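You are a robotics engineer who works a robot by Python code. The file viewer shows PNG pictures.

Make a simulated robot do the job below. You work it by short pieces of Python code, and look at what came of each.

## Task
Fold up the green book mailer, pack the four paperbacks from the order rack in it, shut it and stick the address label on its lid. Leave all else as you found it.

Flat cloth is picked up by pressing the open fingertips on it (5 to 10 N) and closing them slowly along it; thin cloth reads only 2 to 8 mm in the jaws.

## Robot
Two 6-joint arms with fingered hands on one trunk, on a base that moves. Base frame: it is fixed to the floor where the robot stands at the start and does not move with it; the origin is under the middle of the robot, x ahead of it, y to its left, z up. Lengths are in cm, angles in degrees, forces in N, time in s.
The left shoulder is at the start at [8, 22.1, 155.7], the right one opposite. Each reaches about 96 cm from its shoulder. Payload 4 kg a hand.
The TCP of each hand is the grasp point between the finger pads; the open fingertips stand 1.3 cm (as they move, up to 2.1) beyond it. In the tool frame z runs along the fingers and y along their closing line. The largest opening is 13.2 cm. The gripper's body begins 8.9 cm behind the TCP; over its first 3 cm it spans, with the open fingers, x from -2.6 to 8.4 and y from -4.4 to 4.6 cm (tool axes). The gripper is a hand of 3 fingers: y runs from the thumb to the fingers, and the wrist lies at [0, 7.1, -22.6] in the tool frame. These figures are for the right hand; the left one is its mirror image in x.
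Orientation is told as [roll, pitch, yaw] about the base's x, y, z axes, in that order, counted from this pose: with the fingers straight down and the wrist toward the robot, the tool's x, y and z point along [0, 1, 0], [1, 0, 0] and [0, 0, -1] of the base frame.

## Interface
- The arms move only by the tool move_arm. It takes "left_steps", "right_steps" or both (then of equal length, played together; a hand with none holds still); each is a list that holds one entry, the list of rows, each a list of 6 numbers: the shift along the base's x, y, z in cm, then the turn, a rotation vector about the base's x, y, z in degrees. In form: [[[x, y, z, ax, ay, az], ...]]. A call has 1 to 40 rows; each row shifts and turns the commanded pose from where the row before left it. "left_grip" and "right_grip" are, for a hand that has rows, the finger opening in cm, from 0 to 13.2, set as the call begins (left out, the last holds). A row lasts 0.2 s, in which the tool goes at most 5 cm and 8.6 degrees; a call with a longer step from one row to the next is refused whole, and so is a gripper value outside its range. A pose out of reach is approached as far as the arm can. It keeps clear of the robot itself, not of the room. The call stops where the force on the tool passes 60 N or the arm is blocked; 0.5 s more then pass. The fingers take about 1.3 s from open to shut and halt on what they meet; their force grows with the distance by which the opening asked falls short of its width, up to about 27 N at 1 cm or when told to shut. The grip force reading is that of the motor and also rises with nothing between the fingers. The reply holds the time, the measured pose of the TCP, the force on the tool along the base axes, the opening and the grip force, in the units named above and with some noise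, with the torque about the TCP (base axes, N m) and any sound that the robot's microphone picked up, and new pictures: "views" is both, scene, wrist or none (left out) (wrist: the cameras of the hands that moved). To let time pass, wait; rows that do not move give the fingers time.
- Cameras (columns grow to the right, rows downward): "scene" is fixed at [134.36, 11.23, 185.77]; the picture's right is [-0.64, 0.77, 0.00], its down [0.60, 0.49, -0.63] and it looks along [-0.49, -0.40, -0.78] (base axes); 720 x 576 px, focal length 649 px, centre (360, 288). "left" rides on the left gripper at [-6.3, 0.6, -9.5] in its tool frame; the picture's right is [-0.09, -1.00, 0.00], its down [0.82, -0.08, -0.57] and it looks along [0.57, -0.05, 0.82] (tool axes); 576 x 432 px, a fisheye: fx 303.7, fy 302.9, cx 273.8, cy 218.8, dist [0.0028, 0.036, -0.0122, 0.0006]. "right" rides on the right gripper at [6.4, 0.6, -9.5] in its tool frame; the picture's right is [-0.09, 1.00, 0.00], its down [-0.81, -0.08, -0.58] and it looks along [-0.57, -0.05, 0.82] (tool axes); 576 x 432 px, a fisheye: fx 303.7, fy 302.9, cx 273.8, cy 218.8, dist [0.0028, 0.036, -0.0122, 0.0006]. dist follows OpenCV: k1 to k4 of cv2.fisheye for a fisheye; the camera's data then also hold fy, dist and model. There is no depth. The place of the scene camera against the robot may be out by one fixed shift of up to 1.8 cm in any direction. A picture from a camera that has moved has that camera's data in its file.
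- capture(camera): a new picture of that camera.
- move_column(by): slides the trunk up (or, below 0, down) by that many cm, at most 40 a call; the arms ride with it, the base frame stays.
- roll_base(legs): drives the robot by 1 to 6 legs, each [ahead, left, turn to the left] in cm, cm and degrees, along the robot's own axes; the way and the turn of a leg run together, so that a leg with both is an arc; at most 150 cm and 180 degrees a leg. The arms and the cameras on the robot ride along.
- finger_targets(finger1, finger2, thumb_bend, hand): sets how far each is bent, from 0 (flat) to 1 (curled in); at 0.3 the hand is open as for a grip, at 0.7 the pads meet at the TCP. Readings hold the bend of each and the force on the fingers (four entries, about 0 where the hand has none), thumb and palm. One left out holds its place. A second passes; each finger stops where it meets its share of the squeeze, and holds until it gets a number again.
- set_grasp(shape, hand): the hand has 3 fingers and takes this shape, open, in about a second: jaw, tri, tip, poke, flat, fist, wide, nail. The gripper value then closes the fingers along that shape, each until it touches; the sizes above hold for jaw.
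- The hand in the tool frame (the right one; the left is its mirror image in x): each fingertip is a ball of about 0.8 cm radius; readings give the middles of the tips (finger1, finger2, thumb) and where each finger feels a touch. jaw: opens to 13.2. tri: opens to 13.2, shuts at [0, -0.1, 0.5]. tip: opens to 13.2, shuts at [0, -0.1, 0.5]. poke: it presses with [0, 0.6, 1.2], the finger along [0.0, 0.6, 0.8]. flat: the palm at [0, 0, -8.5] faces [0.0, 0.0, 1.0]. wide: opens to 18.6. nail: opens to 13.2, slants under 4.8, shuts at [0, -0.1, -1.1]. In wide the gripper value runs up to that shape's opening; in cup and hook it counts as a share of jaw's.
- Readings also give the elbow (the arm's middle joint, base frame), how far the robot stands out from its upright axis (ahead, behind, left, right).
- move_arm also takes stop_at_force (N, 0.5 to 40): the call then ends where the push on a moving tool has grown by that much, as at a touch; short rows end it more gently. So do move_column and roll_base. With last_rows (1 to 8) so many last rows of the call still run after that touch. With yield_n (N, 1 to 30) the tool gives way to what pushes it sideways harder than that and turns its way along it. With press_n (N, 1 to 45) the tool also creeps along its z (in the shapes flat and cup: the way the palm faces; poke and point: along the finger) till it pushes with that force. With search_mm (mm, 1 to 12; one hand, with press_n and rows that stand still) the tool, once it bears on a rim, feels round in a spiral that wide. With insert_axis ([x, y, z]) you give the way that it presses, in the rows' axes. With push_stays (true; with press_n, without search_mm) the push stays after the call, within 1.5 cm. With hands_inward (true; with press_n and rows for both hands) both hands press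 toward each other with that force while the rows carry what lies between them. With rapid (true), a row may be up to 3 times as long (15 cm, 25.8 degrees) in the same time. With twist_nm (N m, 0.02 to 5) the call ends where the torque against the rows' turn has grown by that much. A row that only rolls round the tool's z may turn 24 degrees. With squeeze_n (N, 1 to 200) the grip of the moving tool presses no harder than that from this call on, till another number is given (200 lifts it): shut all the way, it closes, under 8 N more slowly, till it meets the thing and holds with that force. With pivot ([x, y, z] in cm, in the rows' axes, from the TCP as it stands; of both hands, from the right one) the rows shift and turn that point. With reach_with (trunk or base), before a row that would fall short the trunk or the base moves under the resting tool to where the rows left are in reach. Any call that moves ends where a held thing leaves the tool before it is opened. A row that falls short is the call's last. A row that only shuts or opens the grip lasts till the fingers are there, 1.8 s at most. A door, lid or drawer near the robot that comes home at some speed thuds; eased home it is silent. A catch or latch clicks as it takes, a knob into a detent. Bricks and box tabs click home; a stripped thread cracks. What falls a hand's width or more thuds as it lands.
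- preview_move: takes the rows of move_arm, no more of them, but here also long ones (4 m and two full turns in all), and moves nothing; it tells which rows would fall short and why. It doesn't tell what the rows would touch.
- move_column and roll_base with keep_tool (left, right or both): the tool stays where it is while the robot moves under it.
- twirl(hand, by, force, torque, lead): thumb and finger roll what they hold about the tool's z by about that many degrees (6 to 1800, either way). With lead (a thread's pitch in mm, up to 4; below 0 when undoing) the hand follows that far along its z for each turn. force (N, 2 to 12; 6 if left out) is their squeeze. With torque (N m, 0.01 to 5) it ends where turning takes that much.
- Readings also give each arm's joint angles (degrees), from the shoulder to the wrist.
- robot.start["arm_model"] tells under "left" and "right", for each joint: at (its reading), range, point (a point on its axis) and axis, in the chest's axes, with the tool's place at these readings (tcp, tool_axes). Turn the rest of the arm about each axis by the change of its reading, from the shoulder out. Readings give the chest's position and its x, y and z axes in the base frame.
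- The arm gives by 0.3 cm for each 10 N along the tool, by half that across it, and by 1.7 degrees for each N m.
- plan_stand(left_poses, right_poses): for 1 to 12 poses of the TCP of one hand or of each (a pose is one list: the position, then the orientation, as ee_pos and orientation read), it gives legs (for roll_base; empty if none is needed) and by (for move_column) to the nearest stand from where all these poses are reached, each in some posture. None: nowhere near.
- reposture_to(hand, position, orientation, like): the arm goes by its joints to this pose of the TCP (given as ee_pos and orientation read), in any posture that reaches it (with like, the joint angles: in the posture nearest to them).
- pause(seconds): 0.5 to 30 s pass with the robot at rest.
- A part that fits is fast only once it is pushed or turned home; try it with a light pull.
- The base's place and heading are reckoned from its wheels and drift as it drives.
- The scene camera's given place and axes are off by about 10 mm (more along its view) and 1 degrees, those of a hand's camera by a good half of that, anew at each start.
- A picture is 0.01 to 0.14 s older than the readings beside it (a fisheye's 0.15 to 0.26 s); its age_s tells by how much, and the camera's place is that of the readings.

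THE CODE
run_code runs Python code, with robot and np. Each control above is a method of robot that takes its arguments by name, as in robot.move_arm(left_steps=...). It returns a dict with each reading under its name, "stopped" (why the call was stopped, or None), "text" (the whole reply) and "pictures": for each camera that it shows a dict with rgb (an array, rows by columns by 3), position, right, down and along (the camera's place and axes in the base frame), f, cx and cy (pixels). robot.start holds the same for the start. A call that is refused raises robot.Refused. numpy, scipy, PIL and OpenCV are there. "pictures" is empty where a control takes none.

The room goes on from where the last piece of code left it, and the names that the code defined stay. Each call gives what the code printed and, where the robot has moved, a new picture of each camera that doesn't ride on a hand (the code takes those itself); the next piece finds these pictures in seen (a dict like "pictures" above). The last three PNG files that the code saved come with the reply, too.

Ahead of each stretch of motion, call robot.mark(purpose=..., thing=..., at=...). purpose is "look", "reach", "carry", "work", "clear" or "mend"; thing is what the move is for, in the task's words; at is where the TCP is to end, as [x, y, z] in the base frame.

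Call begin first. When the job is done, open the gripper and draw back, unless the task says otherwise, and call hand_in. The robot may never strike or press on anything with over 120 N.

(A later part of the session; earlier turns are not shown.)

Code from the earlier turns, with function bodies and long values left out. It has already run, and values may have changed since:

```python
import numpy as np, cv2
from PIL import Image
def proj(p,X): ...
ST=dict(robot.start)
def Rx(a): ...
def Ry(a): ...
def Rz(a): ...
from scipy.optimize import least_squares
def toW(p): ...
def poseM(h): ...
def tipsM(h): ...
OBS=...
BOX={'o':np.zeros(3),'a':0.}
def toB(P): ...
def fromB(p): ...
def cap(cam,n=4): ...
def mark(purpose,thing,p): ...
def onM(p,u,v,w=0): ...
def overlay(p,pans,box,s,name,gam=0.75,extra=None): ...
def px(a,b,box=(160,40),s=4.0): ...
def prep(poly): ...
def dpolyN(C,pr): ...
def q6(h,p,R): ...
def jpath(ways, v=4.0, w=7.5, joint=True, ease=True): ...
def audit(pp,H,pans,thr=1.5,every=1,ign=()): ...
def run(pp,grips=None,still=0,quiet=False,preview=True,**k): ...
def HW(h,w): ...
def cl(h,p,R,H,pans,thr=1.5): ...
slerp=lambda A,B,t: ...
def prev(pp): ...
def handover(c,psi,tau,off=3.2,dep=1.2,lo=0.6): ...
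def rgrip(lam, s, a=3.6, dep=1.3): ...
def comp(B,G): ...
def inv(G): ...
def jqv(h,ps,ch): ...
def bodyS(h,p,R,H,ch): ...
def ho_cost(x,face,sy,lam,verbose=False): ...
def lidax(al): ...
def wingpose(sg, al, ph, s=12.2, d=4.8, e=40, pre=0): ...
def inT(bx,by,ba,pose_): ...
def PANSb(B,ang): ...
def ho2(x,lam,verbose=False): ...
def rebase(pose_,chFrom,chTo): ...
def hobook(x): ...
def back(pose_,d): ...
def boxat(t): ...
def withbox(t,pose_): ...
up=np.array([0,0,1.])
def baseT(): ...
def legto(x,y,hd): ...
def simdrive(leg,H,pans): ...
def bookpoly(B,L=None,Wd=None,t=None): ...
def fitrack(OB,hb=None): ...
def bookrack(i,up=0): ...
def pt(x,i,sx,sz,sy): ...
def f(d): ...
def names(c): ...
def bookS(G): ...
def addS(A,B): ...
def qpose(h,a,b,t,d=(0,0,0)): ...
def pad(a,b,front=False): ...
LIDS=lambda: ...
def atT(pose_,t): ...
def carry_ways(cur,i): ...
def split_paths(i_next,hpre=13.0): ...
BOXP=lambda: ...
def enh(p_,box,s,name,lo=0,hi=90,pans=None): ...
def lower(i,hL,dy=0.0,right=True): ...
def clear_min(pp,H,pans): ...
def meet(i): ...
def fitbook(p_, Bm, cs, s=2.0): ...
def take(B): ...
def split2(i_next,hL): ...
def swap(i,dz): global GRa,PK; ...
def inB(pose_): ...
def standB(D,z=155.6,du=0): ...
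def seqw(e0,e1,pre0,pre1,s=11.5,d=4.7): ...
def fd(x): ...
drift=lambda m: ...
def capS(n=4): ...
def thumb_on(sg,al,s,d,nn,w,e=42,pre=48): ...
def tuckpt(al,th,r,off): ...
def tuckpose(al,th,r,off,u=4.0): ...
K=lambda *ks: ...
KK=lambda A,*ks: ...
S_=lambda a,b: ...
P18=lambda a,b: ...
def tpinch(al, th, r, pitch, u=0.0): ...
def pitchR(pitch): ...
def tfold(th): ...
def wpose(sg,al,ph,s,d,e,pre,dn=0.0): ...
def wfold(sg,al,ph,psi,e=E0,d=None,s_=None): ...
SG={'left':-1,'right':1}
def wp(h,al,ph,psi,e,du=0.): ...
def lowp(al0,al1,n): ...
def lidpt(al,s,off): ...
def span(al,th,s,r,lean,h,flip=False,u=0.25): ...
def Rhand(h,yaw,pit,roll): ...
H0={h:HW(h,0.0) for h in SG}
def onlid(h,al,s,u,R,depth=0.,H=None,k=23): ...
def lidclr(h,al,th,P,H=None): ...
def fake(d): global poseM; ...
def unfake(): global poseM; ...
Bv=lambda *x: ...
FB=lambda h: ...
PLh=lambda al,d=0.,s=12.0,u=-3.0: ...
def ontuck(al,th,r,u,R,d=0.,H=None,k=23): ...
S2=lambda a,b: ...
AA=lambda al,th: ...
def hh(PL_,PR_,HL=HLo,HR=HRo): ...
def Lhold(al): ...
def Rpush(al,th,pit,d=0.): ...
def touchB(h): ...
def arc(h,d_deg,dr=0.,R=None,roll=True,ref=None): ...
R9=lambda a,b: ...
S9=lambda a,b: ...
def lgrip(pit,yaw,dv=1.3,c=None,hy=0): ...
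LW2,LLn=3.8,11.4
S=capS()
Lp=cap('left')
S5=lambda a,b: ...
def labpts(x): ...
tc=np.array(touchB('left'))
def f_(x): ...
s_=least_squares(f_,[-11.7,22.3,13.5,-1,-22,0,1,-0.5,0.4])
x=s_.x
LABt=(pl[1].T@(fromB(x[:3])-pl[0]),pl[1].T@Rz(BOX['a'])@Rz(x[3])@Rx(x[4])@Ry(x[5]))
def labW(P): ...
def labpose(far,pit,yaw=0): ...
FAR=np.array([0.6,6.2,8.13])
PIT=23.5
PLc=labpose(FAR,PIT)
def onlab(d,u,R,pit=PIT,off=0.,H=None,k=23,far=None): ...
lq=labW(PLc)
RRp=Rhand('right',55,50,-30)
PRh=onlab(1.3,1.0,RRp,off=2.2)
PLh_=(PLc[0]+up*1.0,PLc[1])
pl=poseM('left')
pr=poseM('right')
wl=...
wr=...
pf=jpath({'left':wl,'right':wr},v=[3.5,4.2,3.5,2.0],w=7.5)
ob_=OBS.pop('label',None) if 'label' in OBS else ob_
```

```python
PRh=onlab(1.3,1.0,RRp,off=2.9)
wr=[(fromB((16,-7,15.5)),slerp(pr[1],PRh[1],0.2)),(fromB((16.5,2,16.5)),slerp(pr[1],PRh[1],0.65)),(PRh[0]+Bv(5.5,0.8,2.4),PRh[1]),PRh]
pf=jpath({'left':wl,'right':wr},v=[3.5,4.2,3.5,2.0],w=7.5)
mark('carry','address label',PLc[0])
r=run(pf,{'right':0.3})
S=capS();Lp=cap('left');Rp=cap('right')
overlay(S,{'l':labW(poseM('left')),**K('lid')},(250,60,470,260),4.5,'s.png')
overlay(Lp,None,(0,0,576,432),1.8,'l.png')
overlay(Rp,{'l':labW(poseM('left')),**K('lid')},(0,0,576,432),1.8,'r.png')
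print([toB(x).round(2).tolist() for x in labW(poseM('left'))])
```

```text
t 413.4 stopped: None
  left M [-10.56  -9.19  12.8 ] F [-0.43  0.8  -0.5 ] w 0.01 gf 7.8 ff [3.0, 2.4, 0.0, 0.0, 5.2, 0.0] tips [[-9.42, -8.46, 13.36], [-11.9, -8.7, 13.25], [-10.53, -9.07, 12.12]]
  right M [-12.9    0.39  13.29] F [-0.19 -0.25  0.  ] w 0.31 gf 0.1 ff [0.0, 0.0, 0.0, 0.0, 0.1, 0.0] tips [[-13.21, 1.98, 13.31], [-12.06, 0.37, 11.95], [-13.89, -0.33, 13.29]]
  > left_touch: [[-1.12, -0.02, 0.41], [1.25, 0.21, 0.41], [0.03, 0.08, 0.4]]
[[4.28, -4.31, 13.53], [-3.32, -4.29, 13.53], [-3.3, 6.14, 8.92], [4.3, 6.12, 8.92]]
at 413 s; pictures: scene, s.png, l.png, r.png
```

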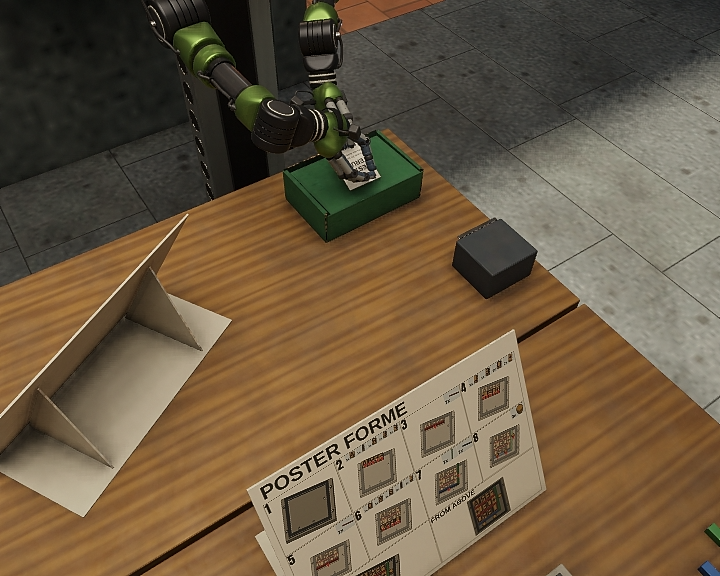

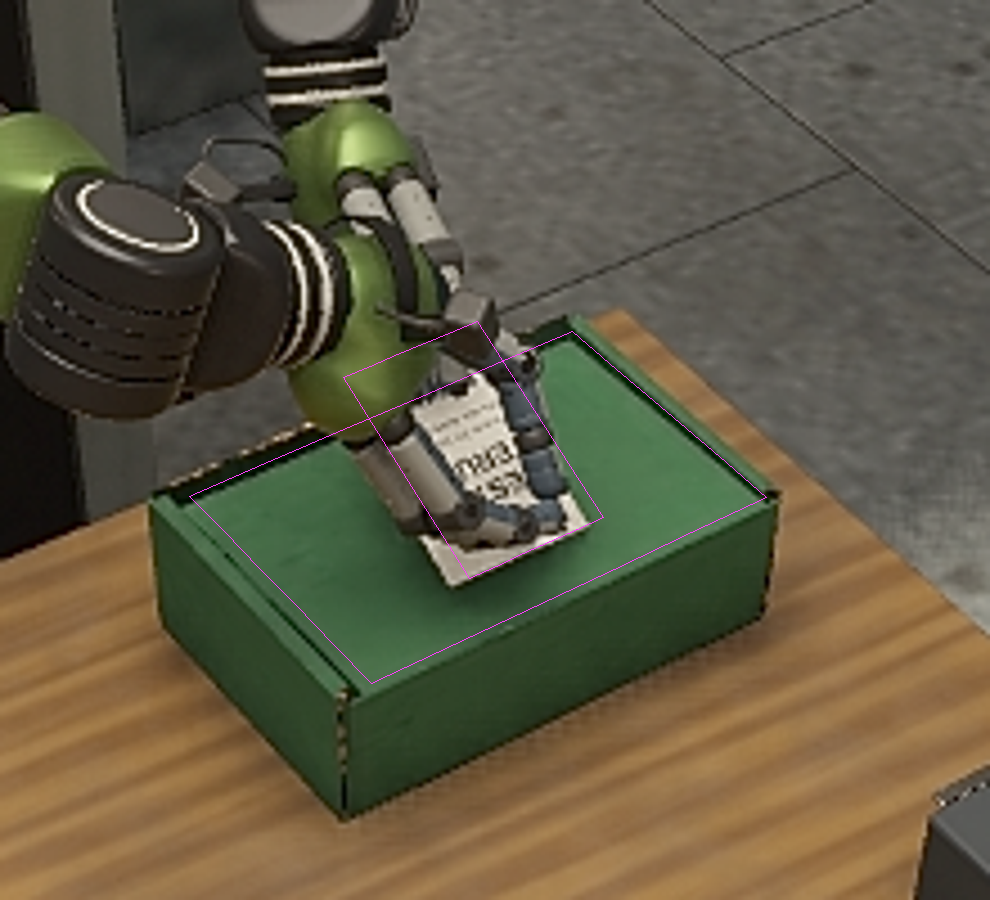

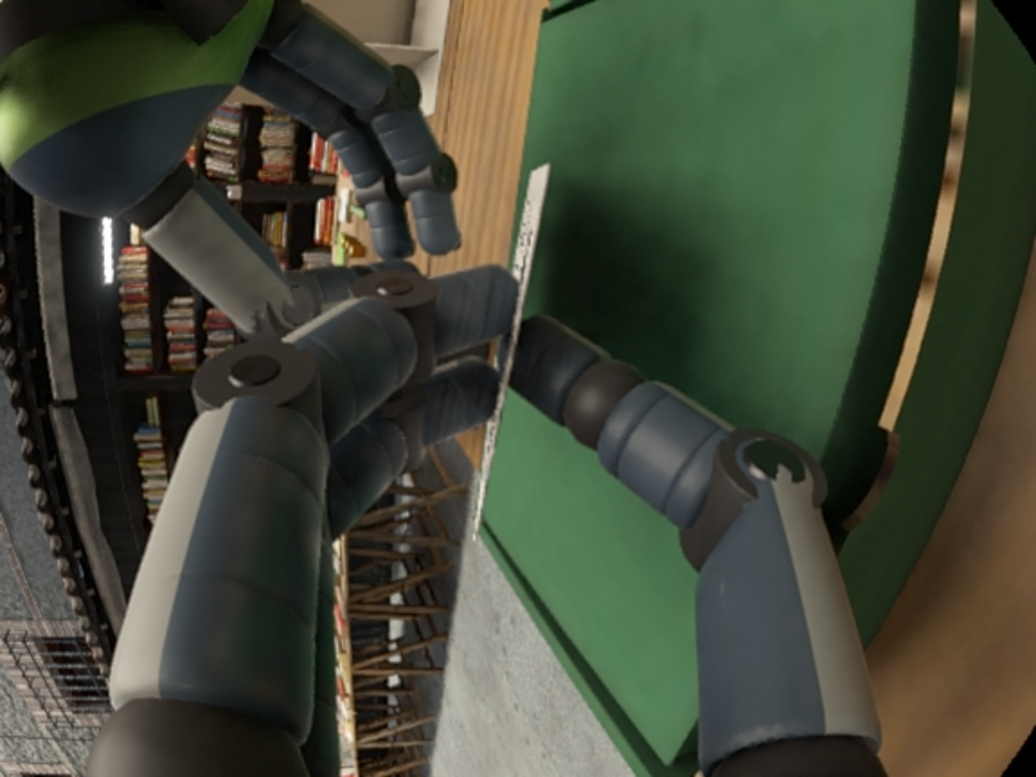

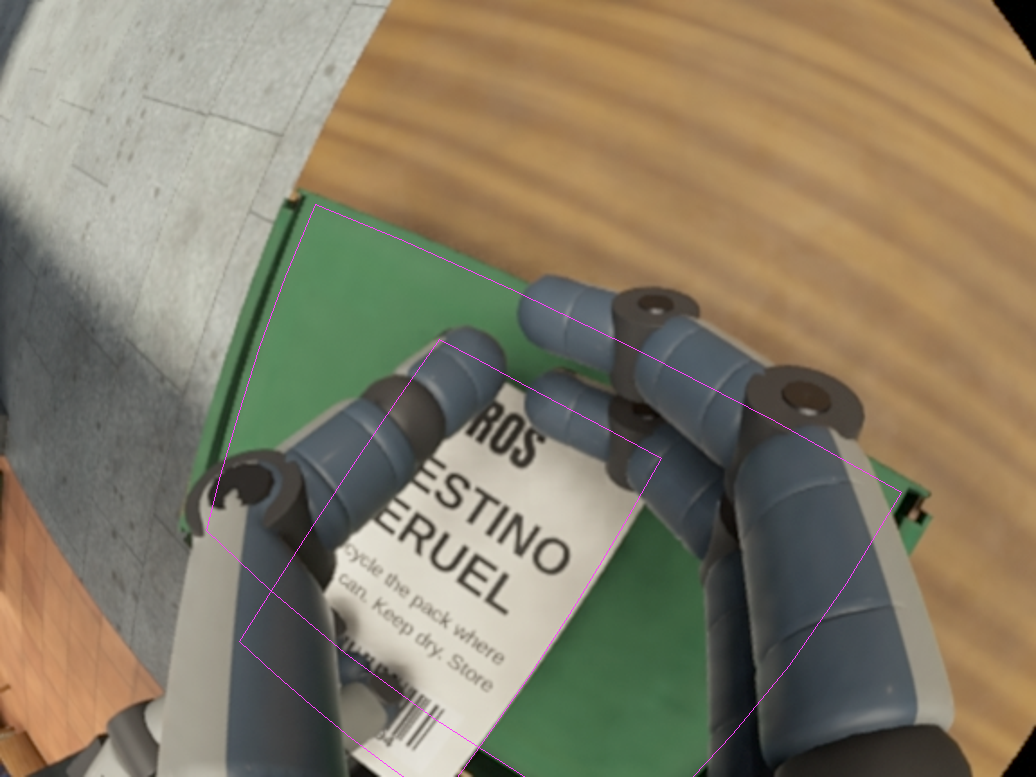

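```python
pl=poseM('left');pr=poseM('right');PRc=onlab(1.4,1.0,RRp,off=0.0)
print(toB(PRc[0]),toB(pr[0]))
a=PRc[0]+up*0.7
pg={'left':[(pl[0]-up*d,pl[1]) for d in (0.4,0.75,0.9,0.9,0.9,0.9,0.9,0.9,0.9,0.9)],
    'right':[(pr[0]+(a-pr[0])*t,PRc[1]) for t in (0.3,0.7,1.0)]+[(a-up*0.22*k,PRc[1]) for k in range(1,8)]}
mark('work','address label',PRc[0])
r=run(pg,stop_at_force=3)
for h in SG: print(h,toB(poseM(h)[0]).round(2),FB(h),[toB(t).round(2).tolist() for t in tipsM(h)],touchB(h))
S=capS();Lp=cap('left');Rp=cap('right')
overlay(S,None,(250,60,470,260),4.5,'s.png')
overlay(Lp,None,(0,0,576,432),1.8,'l.png')
overlay(Rp,None,(0,0,576,432),1.8,'r.png')
```

```text
[ 0.91  5.58 10.66] [ 0.98  6.77 13.26]
t 416.0 stopped: stopped in row 9 (right hand): the force on the tool changed by as much as was asked; the commanded pose now lies on the row's line, as far along as the tool got
  left M [-10.47  -9.16  12.  ] F [ 0.44  0.06 -0.9 ] w 0.0 gf 8.0 ff [3.4, 2.1, 0.0, 0.1, 5.8, 0.0] tips [[-9.34, -8.42, 12.56], [-11.8, -8.73, 12.39], [-10.45, -9.03, 11.32]]
  right M [-12.6   -0.8   10.67] F [0.25 0.17 2.5 ] w 0.26 gf 0.2 ff [0.1, 2.2, 0.0, 0.0, 0.1, 0.0] tips [[-12.89, 0.79, 10.7], [-11.77, -0.82, 9.32], [-13.59, -1.51, 10.68]]
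  > left_touch: [[-1.09, 0.03, 0.4], [1.25, 0.02, 0.34], [0.01, 0.0, 0.29]]
  > right_touch: [-, [-1.58, 0.71, 1.33], -]
  > stopped in row 9 (right hand): the force on the tool changed by as much as was asked; the commanded pose now lies on the row's line, as far along as the tool got
left [ 0.36 -3.06 11.97] [ 0.4 -0.1 -0.9] [[1.66, -2.72, 12.53], [-0.77, -2.25, 12.36], [0.42, -2.96, 11.29]] [[1.51, -2.92, 11.99], [-0.78, -2.48, 11.74], [0.42, -2.8, 11.88]]
right [ 0.91  5.54 10.64] [0.3 0.1 2.5] [[1.12, 7.15, 10.67], [1.69, 5.26, 9.29], [-0.26, 5.17, 10.65]] [[1.18, 5.13, 8.52]]
at 416 s; pictures: scene, s.png, l.png, r.png
```

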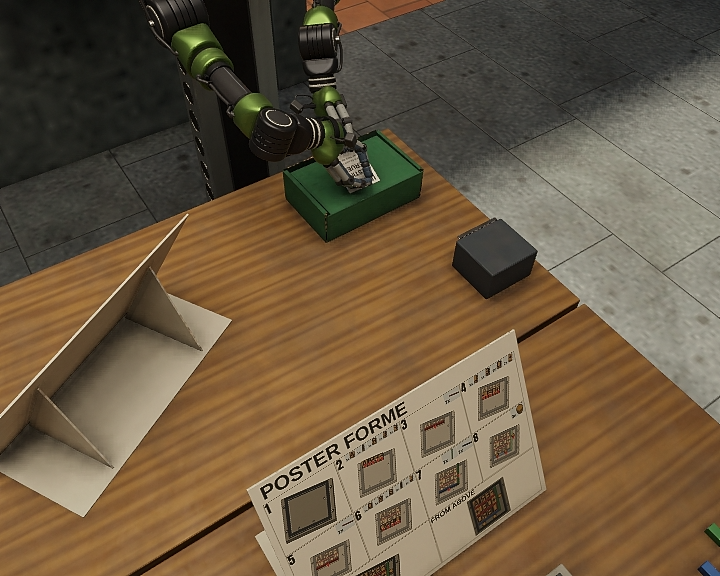

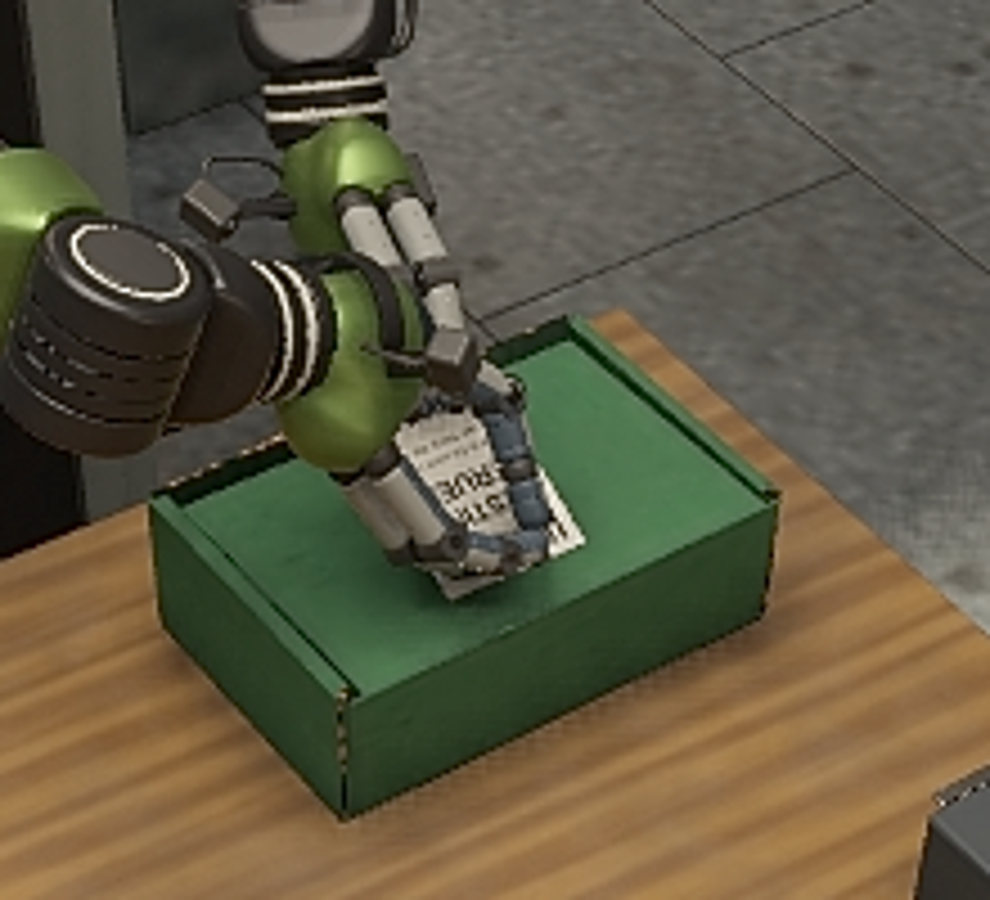

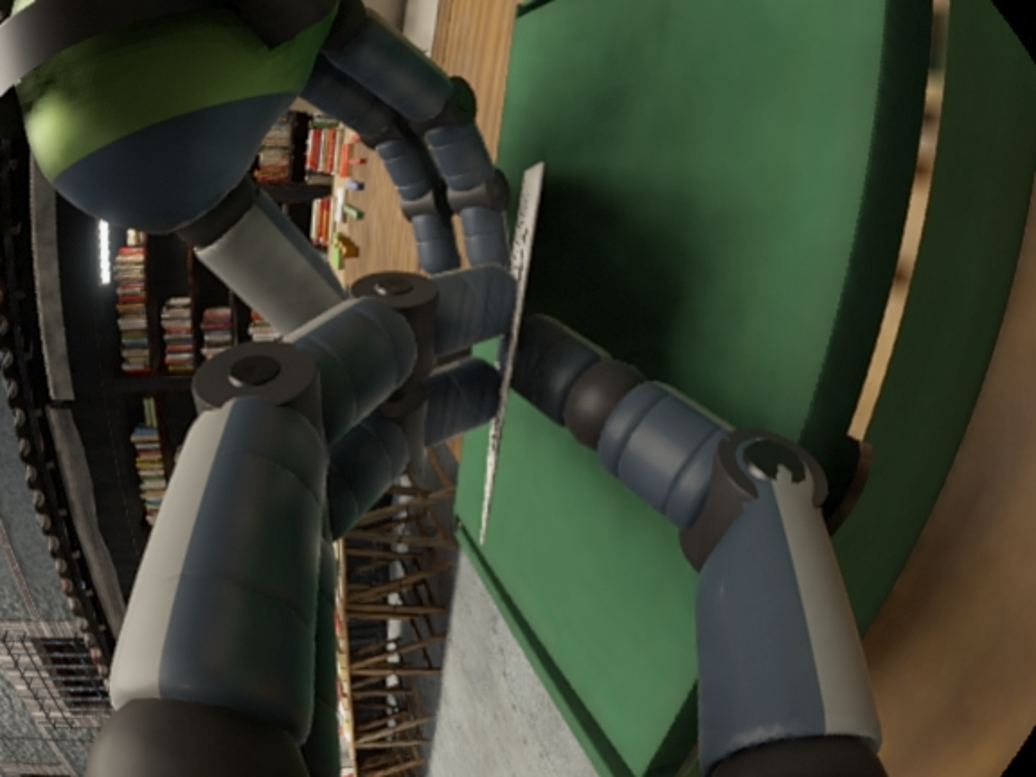

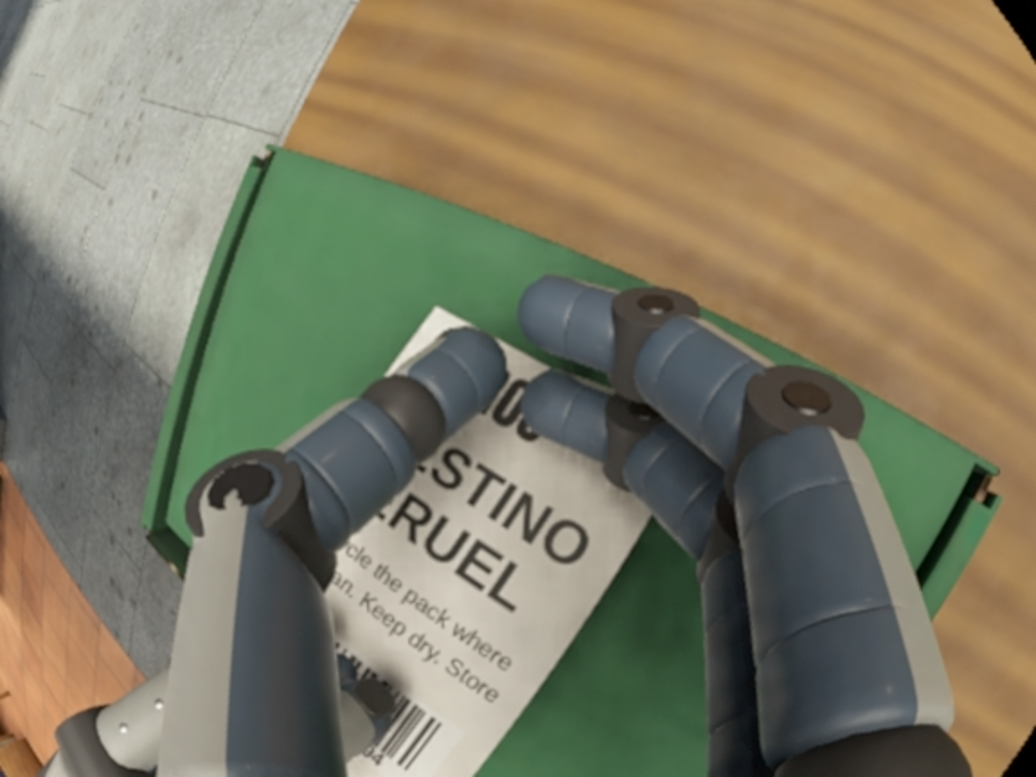

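```python
pl=poseM('left');pr=poseM('right')
wl=[(pl[0]+Bv(0,-a,b),pl[1]) for a,b in ((0.1,0.3),(0.5,0.4),(1.2,0.35),(2.0,0.3),(2.9,0.3),(3.9,0.5))]
Rpk=inB(((0,0,0),Rhand('left',32,28,70)))[1]
fake({'left':wl[-1]});w2=jpath({'left':[(pl[0]+Bv(-3.5,-5.3,1.8),slerp(pl[1],Rpk,0.3)),(fromB((-13,-9,18)),Rpk)]},v=[2.2,3.5],w=7)['left'];unfake()
wl+=w2;dz=[0.08,0.16,0.24,0.34,0.44,0.52]+[0.55]*len(w2)
ph_={'left':wl,'right':[(pr[0]-up*d,pr[1]) for d in dz]}
audit(ph_,{'left':HW('left',1.5),'right':H0['right']},K('F','PL'),thr=1.5);t_=prev(ph_);print(t_)
if 'every row' in t_:
    mark('clear','address label',wl[-1][0])
    r=run(ph_,{'left':1.5})
    for h in SG: print(h,toB(poseM(h)[0]).round(2),FB(h),[toB(t).round(2).tolist() for t in tipsM(h)],touchB(h))
    S=capS();Lp=cap('left');Rp=cap('right')
    overlay(S,None,(250,60,470,260),4.5,'s.png')
    overlay(Lp,None,(0,0,576,432),1.8,'l.png')
    overlay(Rp,None,(0,0,576,432),1.8,'r.png')
```

```text
left 13 rows ok True qmin [-40. -25. 100. -12. -85. -21.] qmax [  5. -13. 122.  24. -57.  36.]
right 13 rows ok True qmin [ -6.  15.  65.  68. -85.  45.] qmax [ -6.  16.  66.  68. -85.  46.]
  0  L{'F': 0.6} hands 2.6
  1  L{'F': 0.8} hands 2.9
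  2  L{'F': 1.0}
  3  L{'F': 1.1}
  4  L{'F': 1.3}
every row is in reach
t 419.9 stopped: None
  left M [-21.39 -18.82  18.08] F [-0.05 -0.28 -0.4 ] w 1.41 gf 0.0 ff [0.0, 0.0, 0.0, 0.0, 0.1, 0.1] tips [[-20.44, -17.68, 19.45], [-22.79, -17.49, 18.79], [-20.9, -19.33, 16.56]]
  right M [-12.58  -0.75  10.37] F [1.34 0.69 6.4 ] w 0.29 gf 0.0 ff [0.0, 7.0, 0.0, 0.1, 0.0, 0.1] tips [[-12.88, 0.84, 10.4], [-11.75, -0.77, 9.02], [-13.57, -1.47, 10.38]]
  > right_touch: [-, [-1.67, 0.78, 1.4], -]
left [-13.    -8.9   18.05] [-0.1 -0.2 -0.4] [[-11.75, -8.11, 19.42], [-13.92, -7.21, 18.76], [-12.69, -9.54, 16.53]] [[-11.86, -8.98, 18.22], [-13.95, -8.18, 17.53], [-12.87, -8.68, 17.91]]
right [ 0.94  5.58 10.34] [1.5 0.2 6.4] [[1.14, 7.19, 10.37], [1.72, 5.31, 8.99], [-0.23, 5.21, 10.35]] [[1.25, 5.16, 8.09]]
at 420 s; pictures: scene, s.png, l.png, r.png
```

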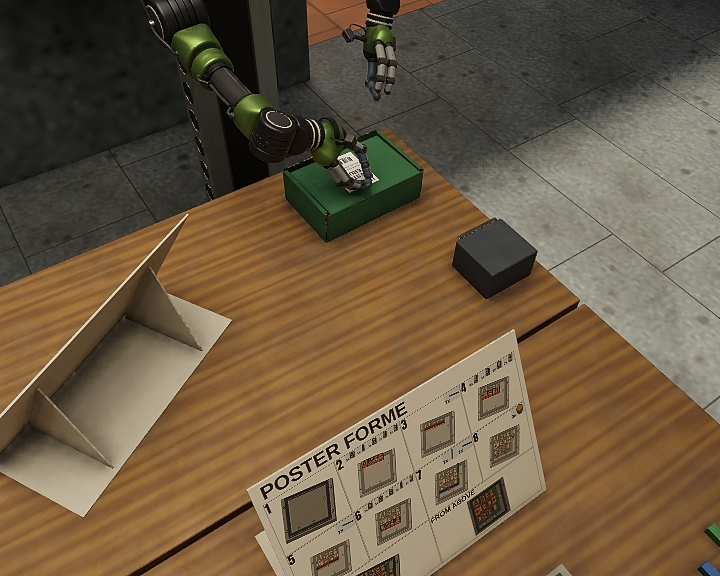

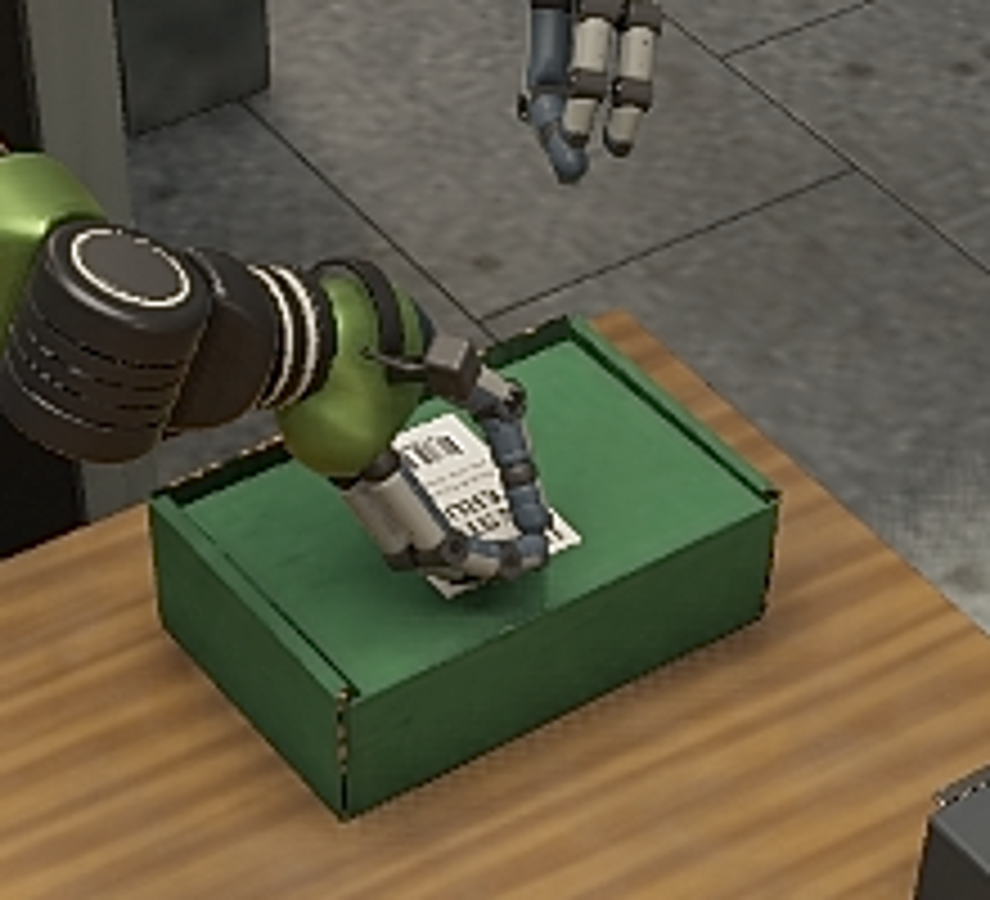

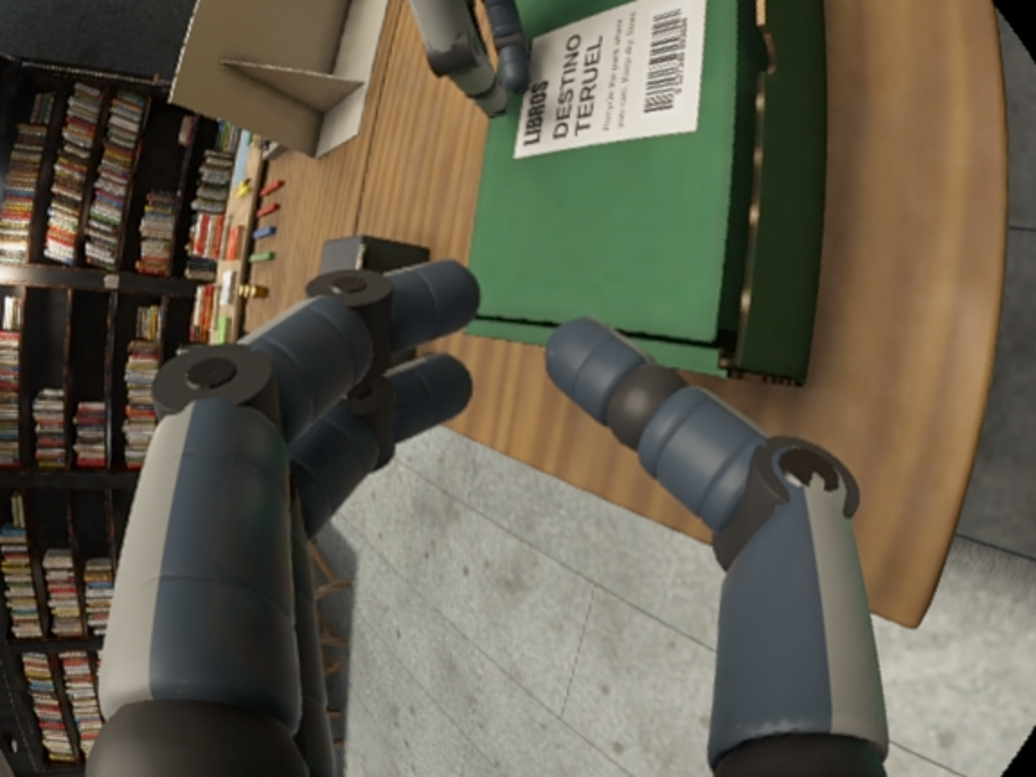

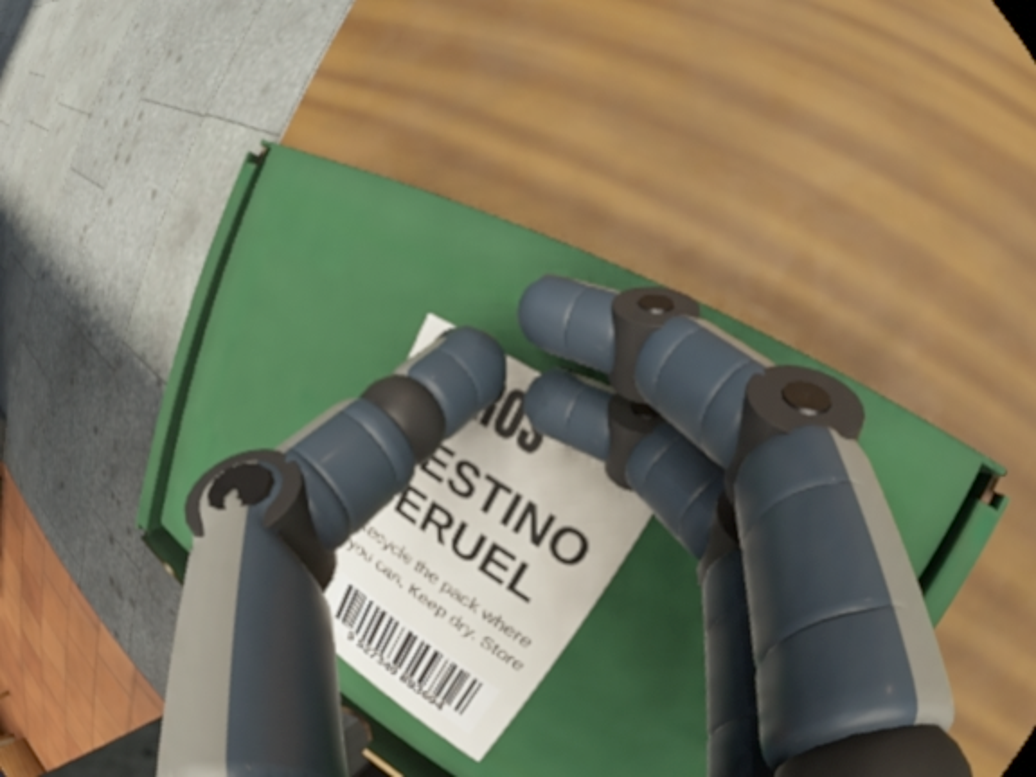

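```python
def dab(u,v,wl_):
    pr=poseM('right');t0=toB(tipsM('right')[1]);tt=np.array([u,v,wl_+0.9]);d=tt-t0
    rows=[(pr[0]+Bv(d[0]*a,d[1]*a,d[2]*a+b),pr[1]) for a,b in ((0.0,0.7),(0.35,1.2),(0.8,1.1),(1.0,0.5))]
    mark('work','address label',pr[0]+Bv(*d))
    run({'right':rows},quiet=True);p_=poseM('right')
    r=run({'right':[(p_[0]-up*x,p_[1]) for x in (0.25,0.45,0.6,0.75,0.9,1.05,1.2)]},quiet=True,stop_at_force=9)
    print(r['stopped'],FB('right'),touchB('right'),ST['right_finger forces'],[l for l in r['text'].split('\n') if 'sound' in l or 'heard' in l]);return r
r=dab(1.2,0.3,7.98)
S=capS();Lp=cap('left');Rp=cap('right')
overlay(Lp,None,(0,0,576,432),1.8,'l.png')
overlay(Rp,None,(0,0,576,432),1.8,'r.png')
```

```text
stopped in row 7 (right hand): the force on the tool changed by as much as was asked; the commanded pose now lies on the row's line, as far along as the tool got [-0.1 -1.3  4.4] [[0.46, 0.08, 8.03]] [0.1, 3.8, 0.1, 0.0, 0.0, 0.0] []
at 423 s; pictures: scene, l.png, r.png
```

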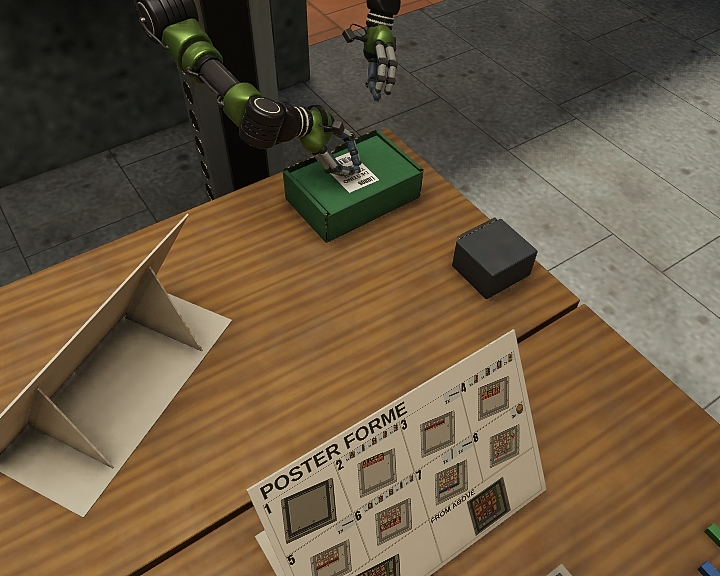

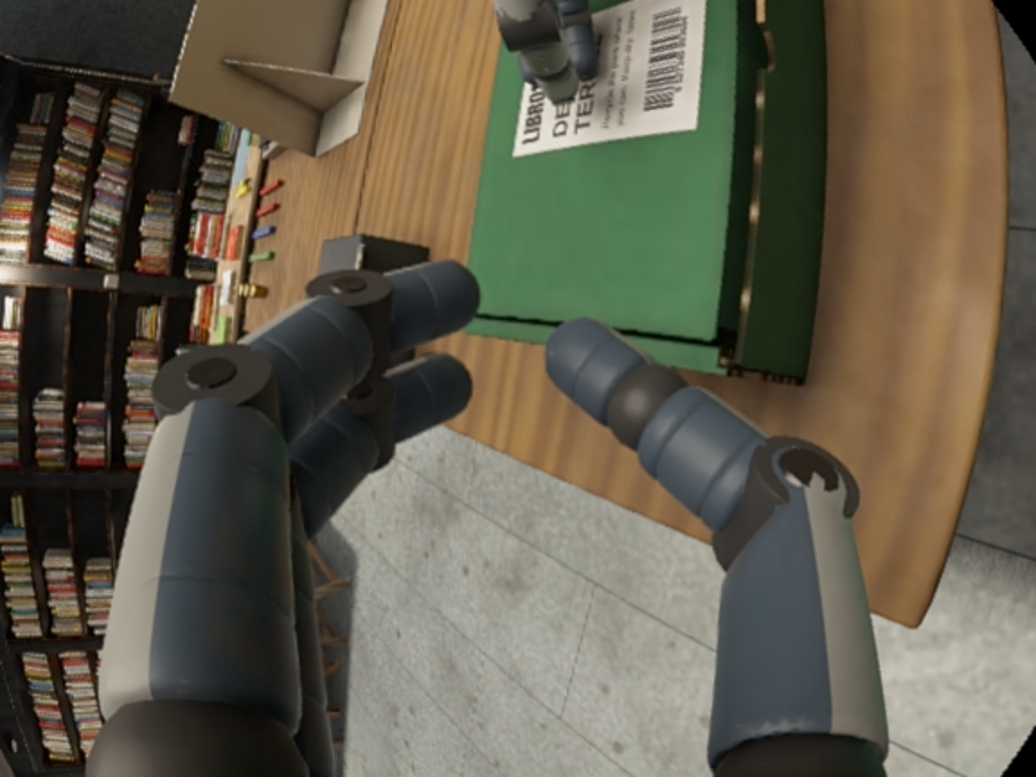

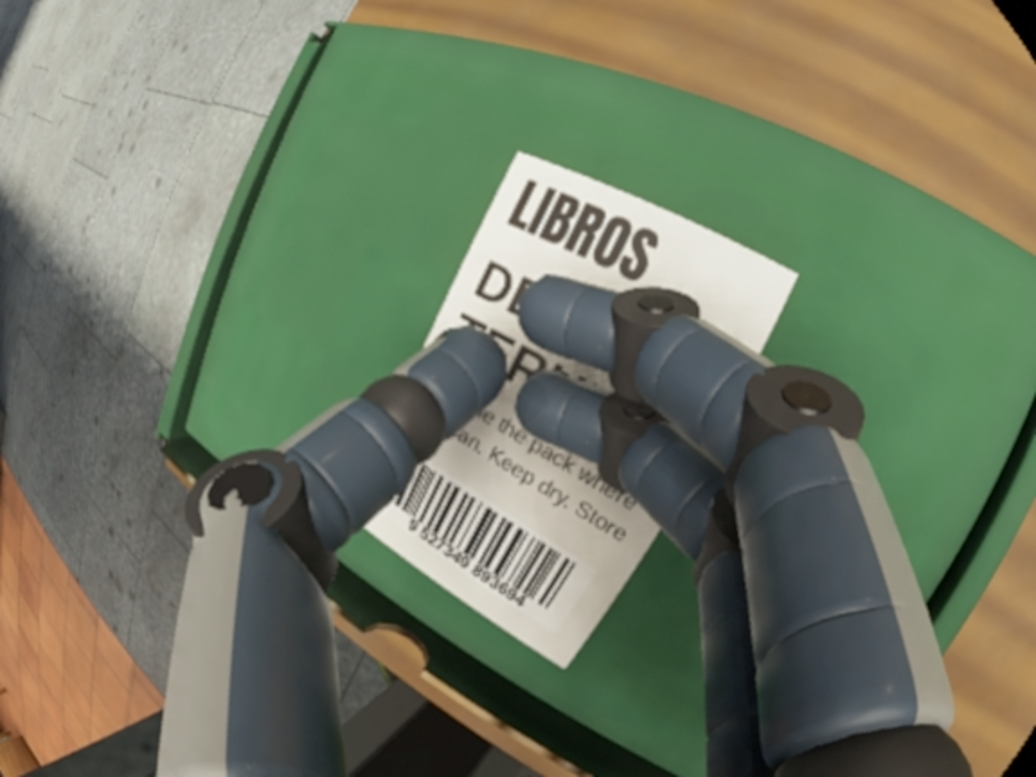

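```python
L_before=cap('left',8);pr=poseM('right')
mark('work','address label',pr[0]+Bv(0,-4.3,0))
r=run({'right':[(pr[0]+Bv(0,-a,b),pr[1]) for a,b in ((0.2,0.04),(0.6,0.04),(1.1,0.03))]},quiet=True)
print(r['stopped'],FB('right'),touchB('right'),ST['right_finger forces'])
Lp=cap('left',8);Rp=cap('right')
a=Image.fromarray(L_before['rgb'].astype(np.uint8)).crop((250,0,480,220)).resize((690,660),Image.BICUBIC);b=Image.fromarray(Lp['rgb'].astype(np.uint8)).crop((250,0,480,220)).resize((690,660),Image.BICUBIC)
im=Image.new('RGB',(1380,660));im.paste(a,(0,0));im.paste(b,(690,0));im.save('l.png')
Image.fromarray(np.clip(128+2*(Lp['rgb'].astype(float)-L_before['rgb']),0,255).astype(np.uint8)).crop((250,0,480,220)).resize((690,660),Image.BICUBIC).save('d.png')
overlay(Rp,None,(0,0,576,432),1.8,'r.png')
```

```text
None [-0.3  2.6  6.5] [[0.87, -0.6, 8.01]] [0.0, 6.9, 0.1, 0.1, 0.0, 0.0]
at 424 s; pictures: scene, l.png, d.png, r.png
```

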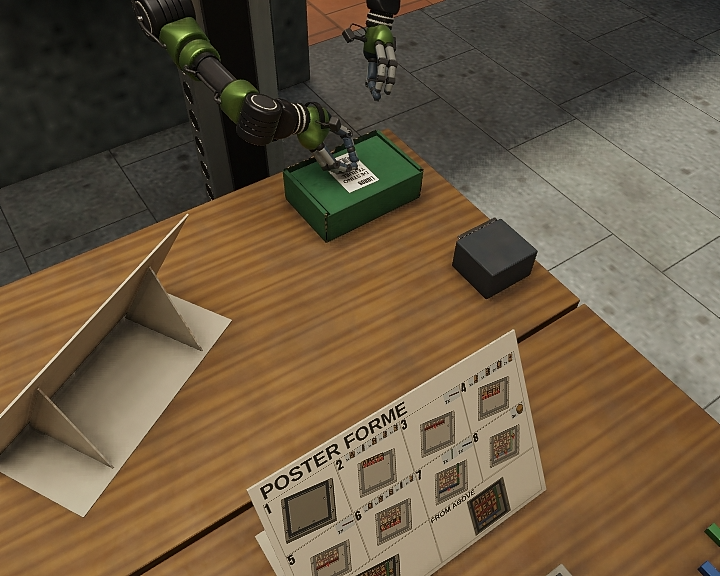

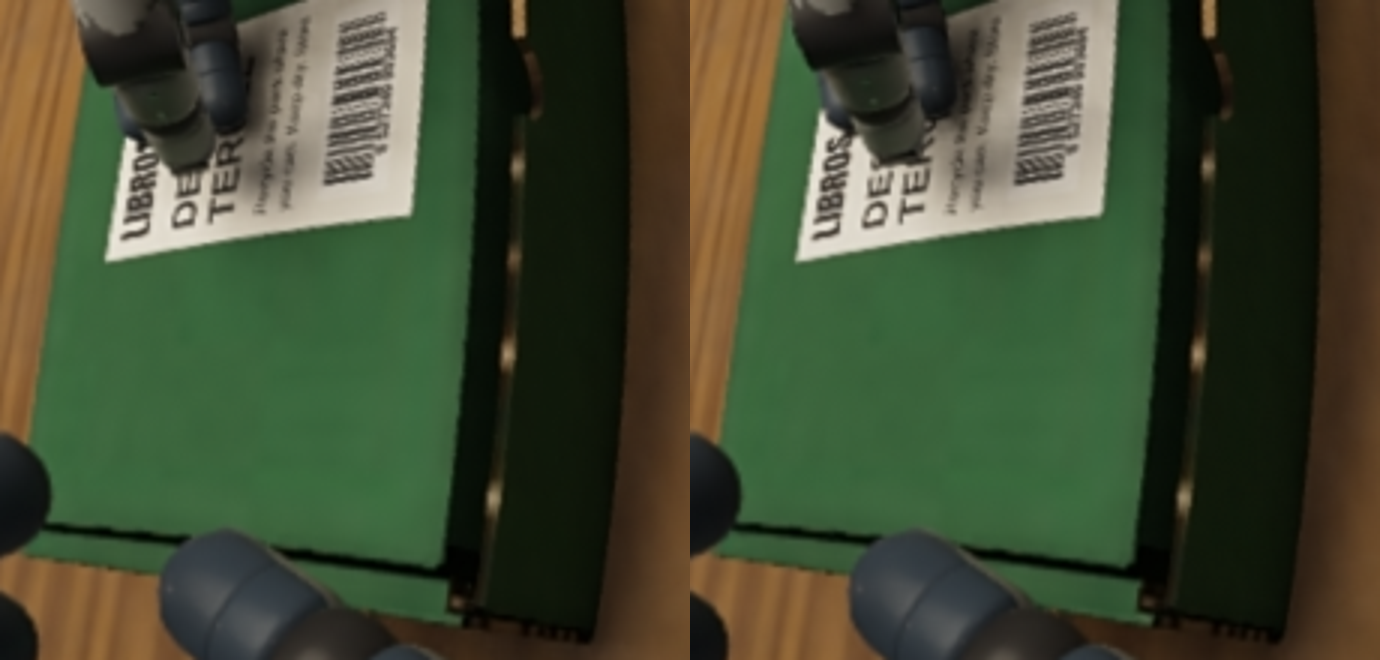

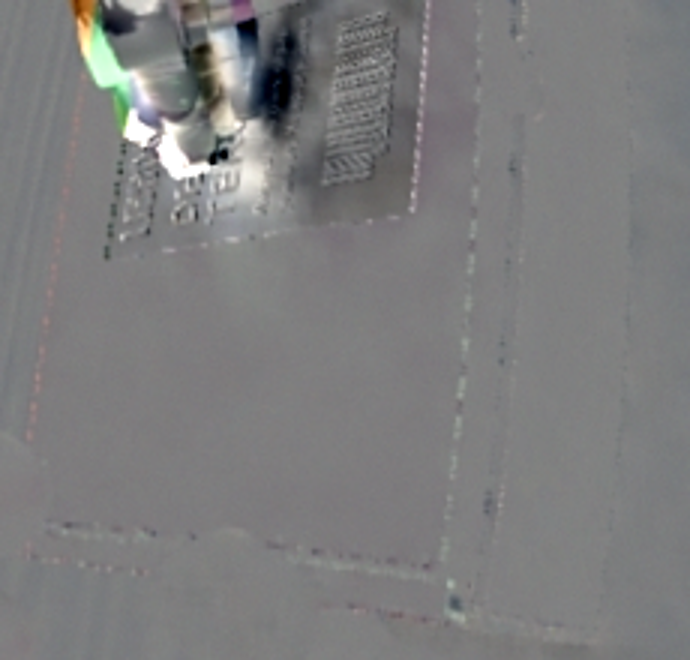

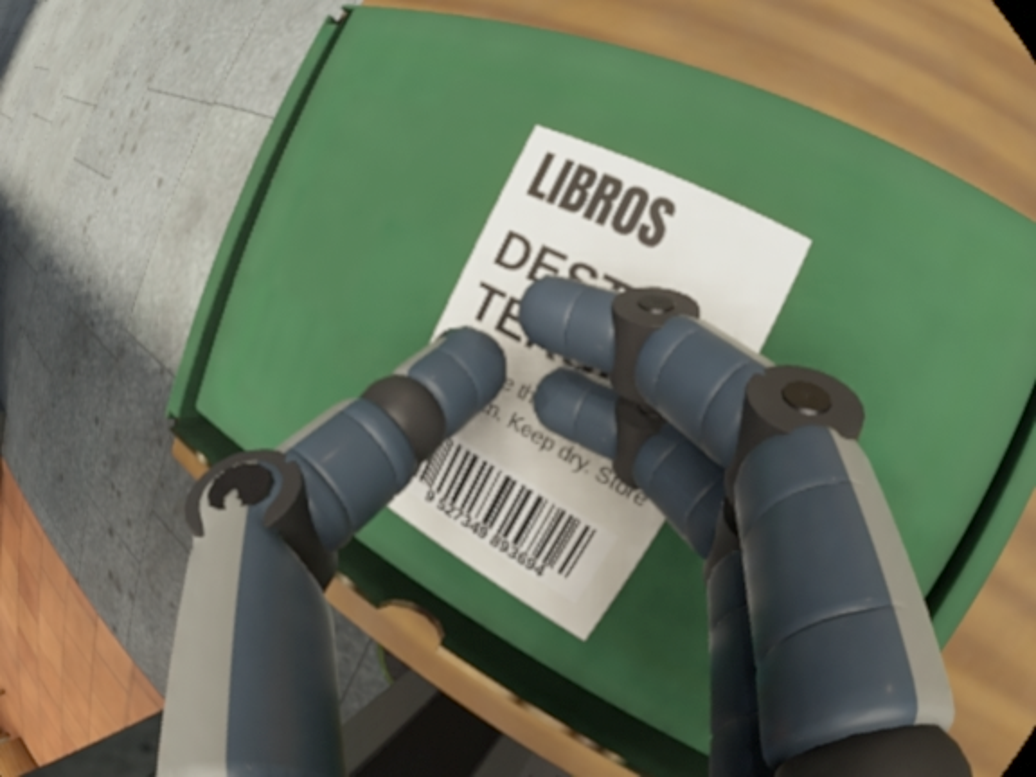

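```python
cn=[toB(onM(Rp,*P18(*p_),w_)) for p_,w_ in (((536,125),8.13),((811,240),8.13),((584,640),7.9),((387,508),7.9))];print(np.round(cn,2))
print('lid front edge',np.round([toB(onM(Rp,*P18(*p_),7.85)) for p_ in ((196,406),(700,752))],2),'back',np.round([toB(onM(Rp,*P18(*p_),8.15)) for p_ in ((352,8),(1030,222))],2))
cn=np.array(cn);c0=cn.mean(0)
inn=lambda a,b:c0+(cn[1]-cn[0]+cn[2]-cn[3])/4*a+(cn[0]-cn[3]+cn[1]-cn[2])/4*b
tch=np.array(touchB('right')[0]);pr=poseM('right')
pts=[tch,inn(0.1,-0.62),inn(-0.25,-0.76),inn(-0.58,-0.6),inn(-0.6,0),inn(-0.58,0.6),inn(0,0.76),inn(0.58,0.6),inn(0.6,0),inn(0.58,-0.74)]
rows=[]
for a,b in zip(pts[:-1],pts[1:]):
    n_=int(np.ceil(np.linalg.norm((b-a)[:2])/1.5))
    for t in np.linspace(0,1,n_+1)[1:]:
        x=a+(b-a)*t-tch;rows.append((pr[0]+Bv(x[0],x[1],0.02*x[1]),pr[1]))
print(len(rows),prev({'right':rows}),[hh(poseM('left'),b)[0] for b in rows[::4]])
```

```text
[[-3.08  5.85  8.1 ]
 [ 4.56  5.63  8.1 ]
 [ 4.18 -5.8   7.87]
 [-2.44 -5.62  7.87]]
lid front edge [[-11.5   -7.     7.82]
 [  8.68  -7.15   7.82]] back [[-11.96   8.71   8.12]
 [  9.76   8.94   8.12]]
21 every row is in reach [10.4, 8.3, 9.4, 12.6, 12.9, 12.1]
at 424 s; pictures: scene
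```

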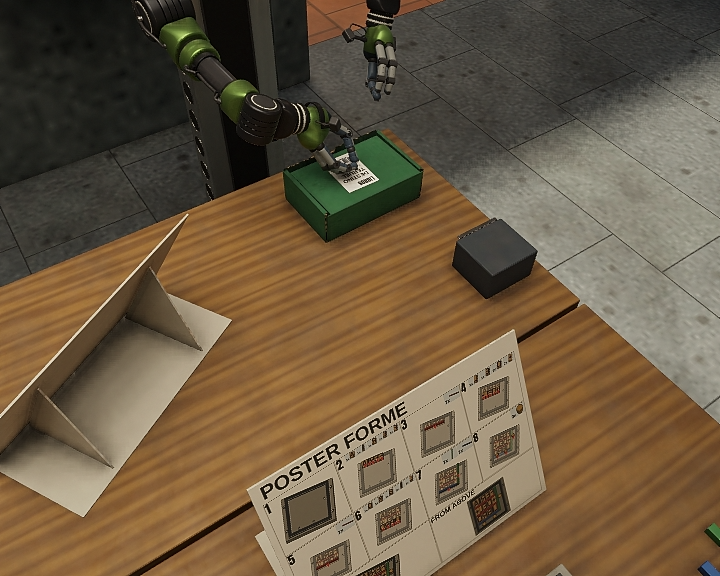

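```python
cn[3]=cn[2]+cn[0]-cn[1];c0=cn.mean(0)
pts=[tch,inn(0.1,-0.62),inn(-0.25,-0.76),inn(-0.58,-0.6),inn(-0.6,0),inn(-0.58,0.6),inn(0,0.76),inn(0.58,0.6),inn(0.6,0),inn(0.58,-0.74)]
rows=[]
for a,b in zip(pts[:-1],pts[1:]):
    n_=int(np.ceil(np.linalg.norm((b-a)[:2])/1.5))
    for t in np.linspace(0,1,n_+1)[1:]:
        x=a+(b-a)*t-tch;rows.append((pr[0]+Bv(x[0],x[1],0.02*x[1]),pr[1]))
mark('work','address label',rows[-1][0])
try:
    r=run({'right':rows},press_n=5,insert_axis=[0,0,-1])
except robot.Refused as ex:
    print('refused',ex);r=run({'right':rows},press_n=4.5)
print(FB('right'),touchB('right'))
S=capS();Lp=cap('left',8);Rp=cap('right')
a=Image.fromarray(L_before['rgb'].astype(np.uint8)).crop((250,0,480,220)).resize((690,660),Image.BICUBIC);b=Image.fromarray(Lp['rgb'].astype(np.uint8)).crop((250,0,480,220)).resize((690,660),Image.BICUBIC)
im=Image.new('RGB',(1380,660));im.paste(a,(0,0));im.paste(b,(690,0));im.save('l.png')
overlay(S,None,(250,60,470,260),4.5,'s.png')
overlay(Rp,None,(0,0,576,432),1.8,'r.png')
```

```text
t 429.4 stopped: None
  left M [-21.47 -18.8   18.09] F [ 0.24  0.53 -0.3 ] w 1.41 gf 0.2 ff [0.0, 0.0, 0.0, 0.1, 0.0, 0.1] tips [[-20.52, -17.66, 19.46], [-22.86, -17.47, 18.8], [-20.98, -19.31, 16.57]]
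  right M [-8.35 -9.56 10.45] F [0.67 1.32 4.2 ] w 0.28 gf 0.0 ff [0.1, 3.8, 0.0, 0.1, 0.0, 0.1] tips [[-8.65, -7.97, 10.49], [-7.45, -9.42, 8.85], [-9.35, -10.27, 10.46]]
  > right_touch: [-, [-1.66, 1.21, 1.61], -]
[1.  1.  4.2] [[2.8, -4.21, 7.87]]
at 429 s; pictures: scene, l.png, s.png, r.png
```

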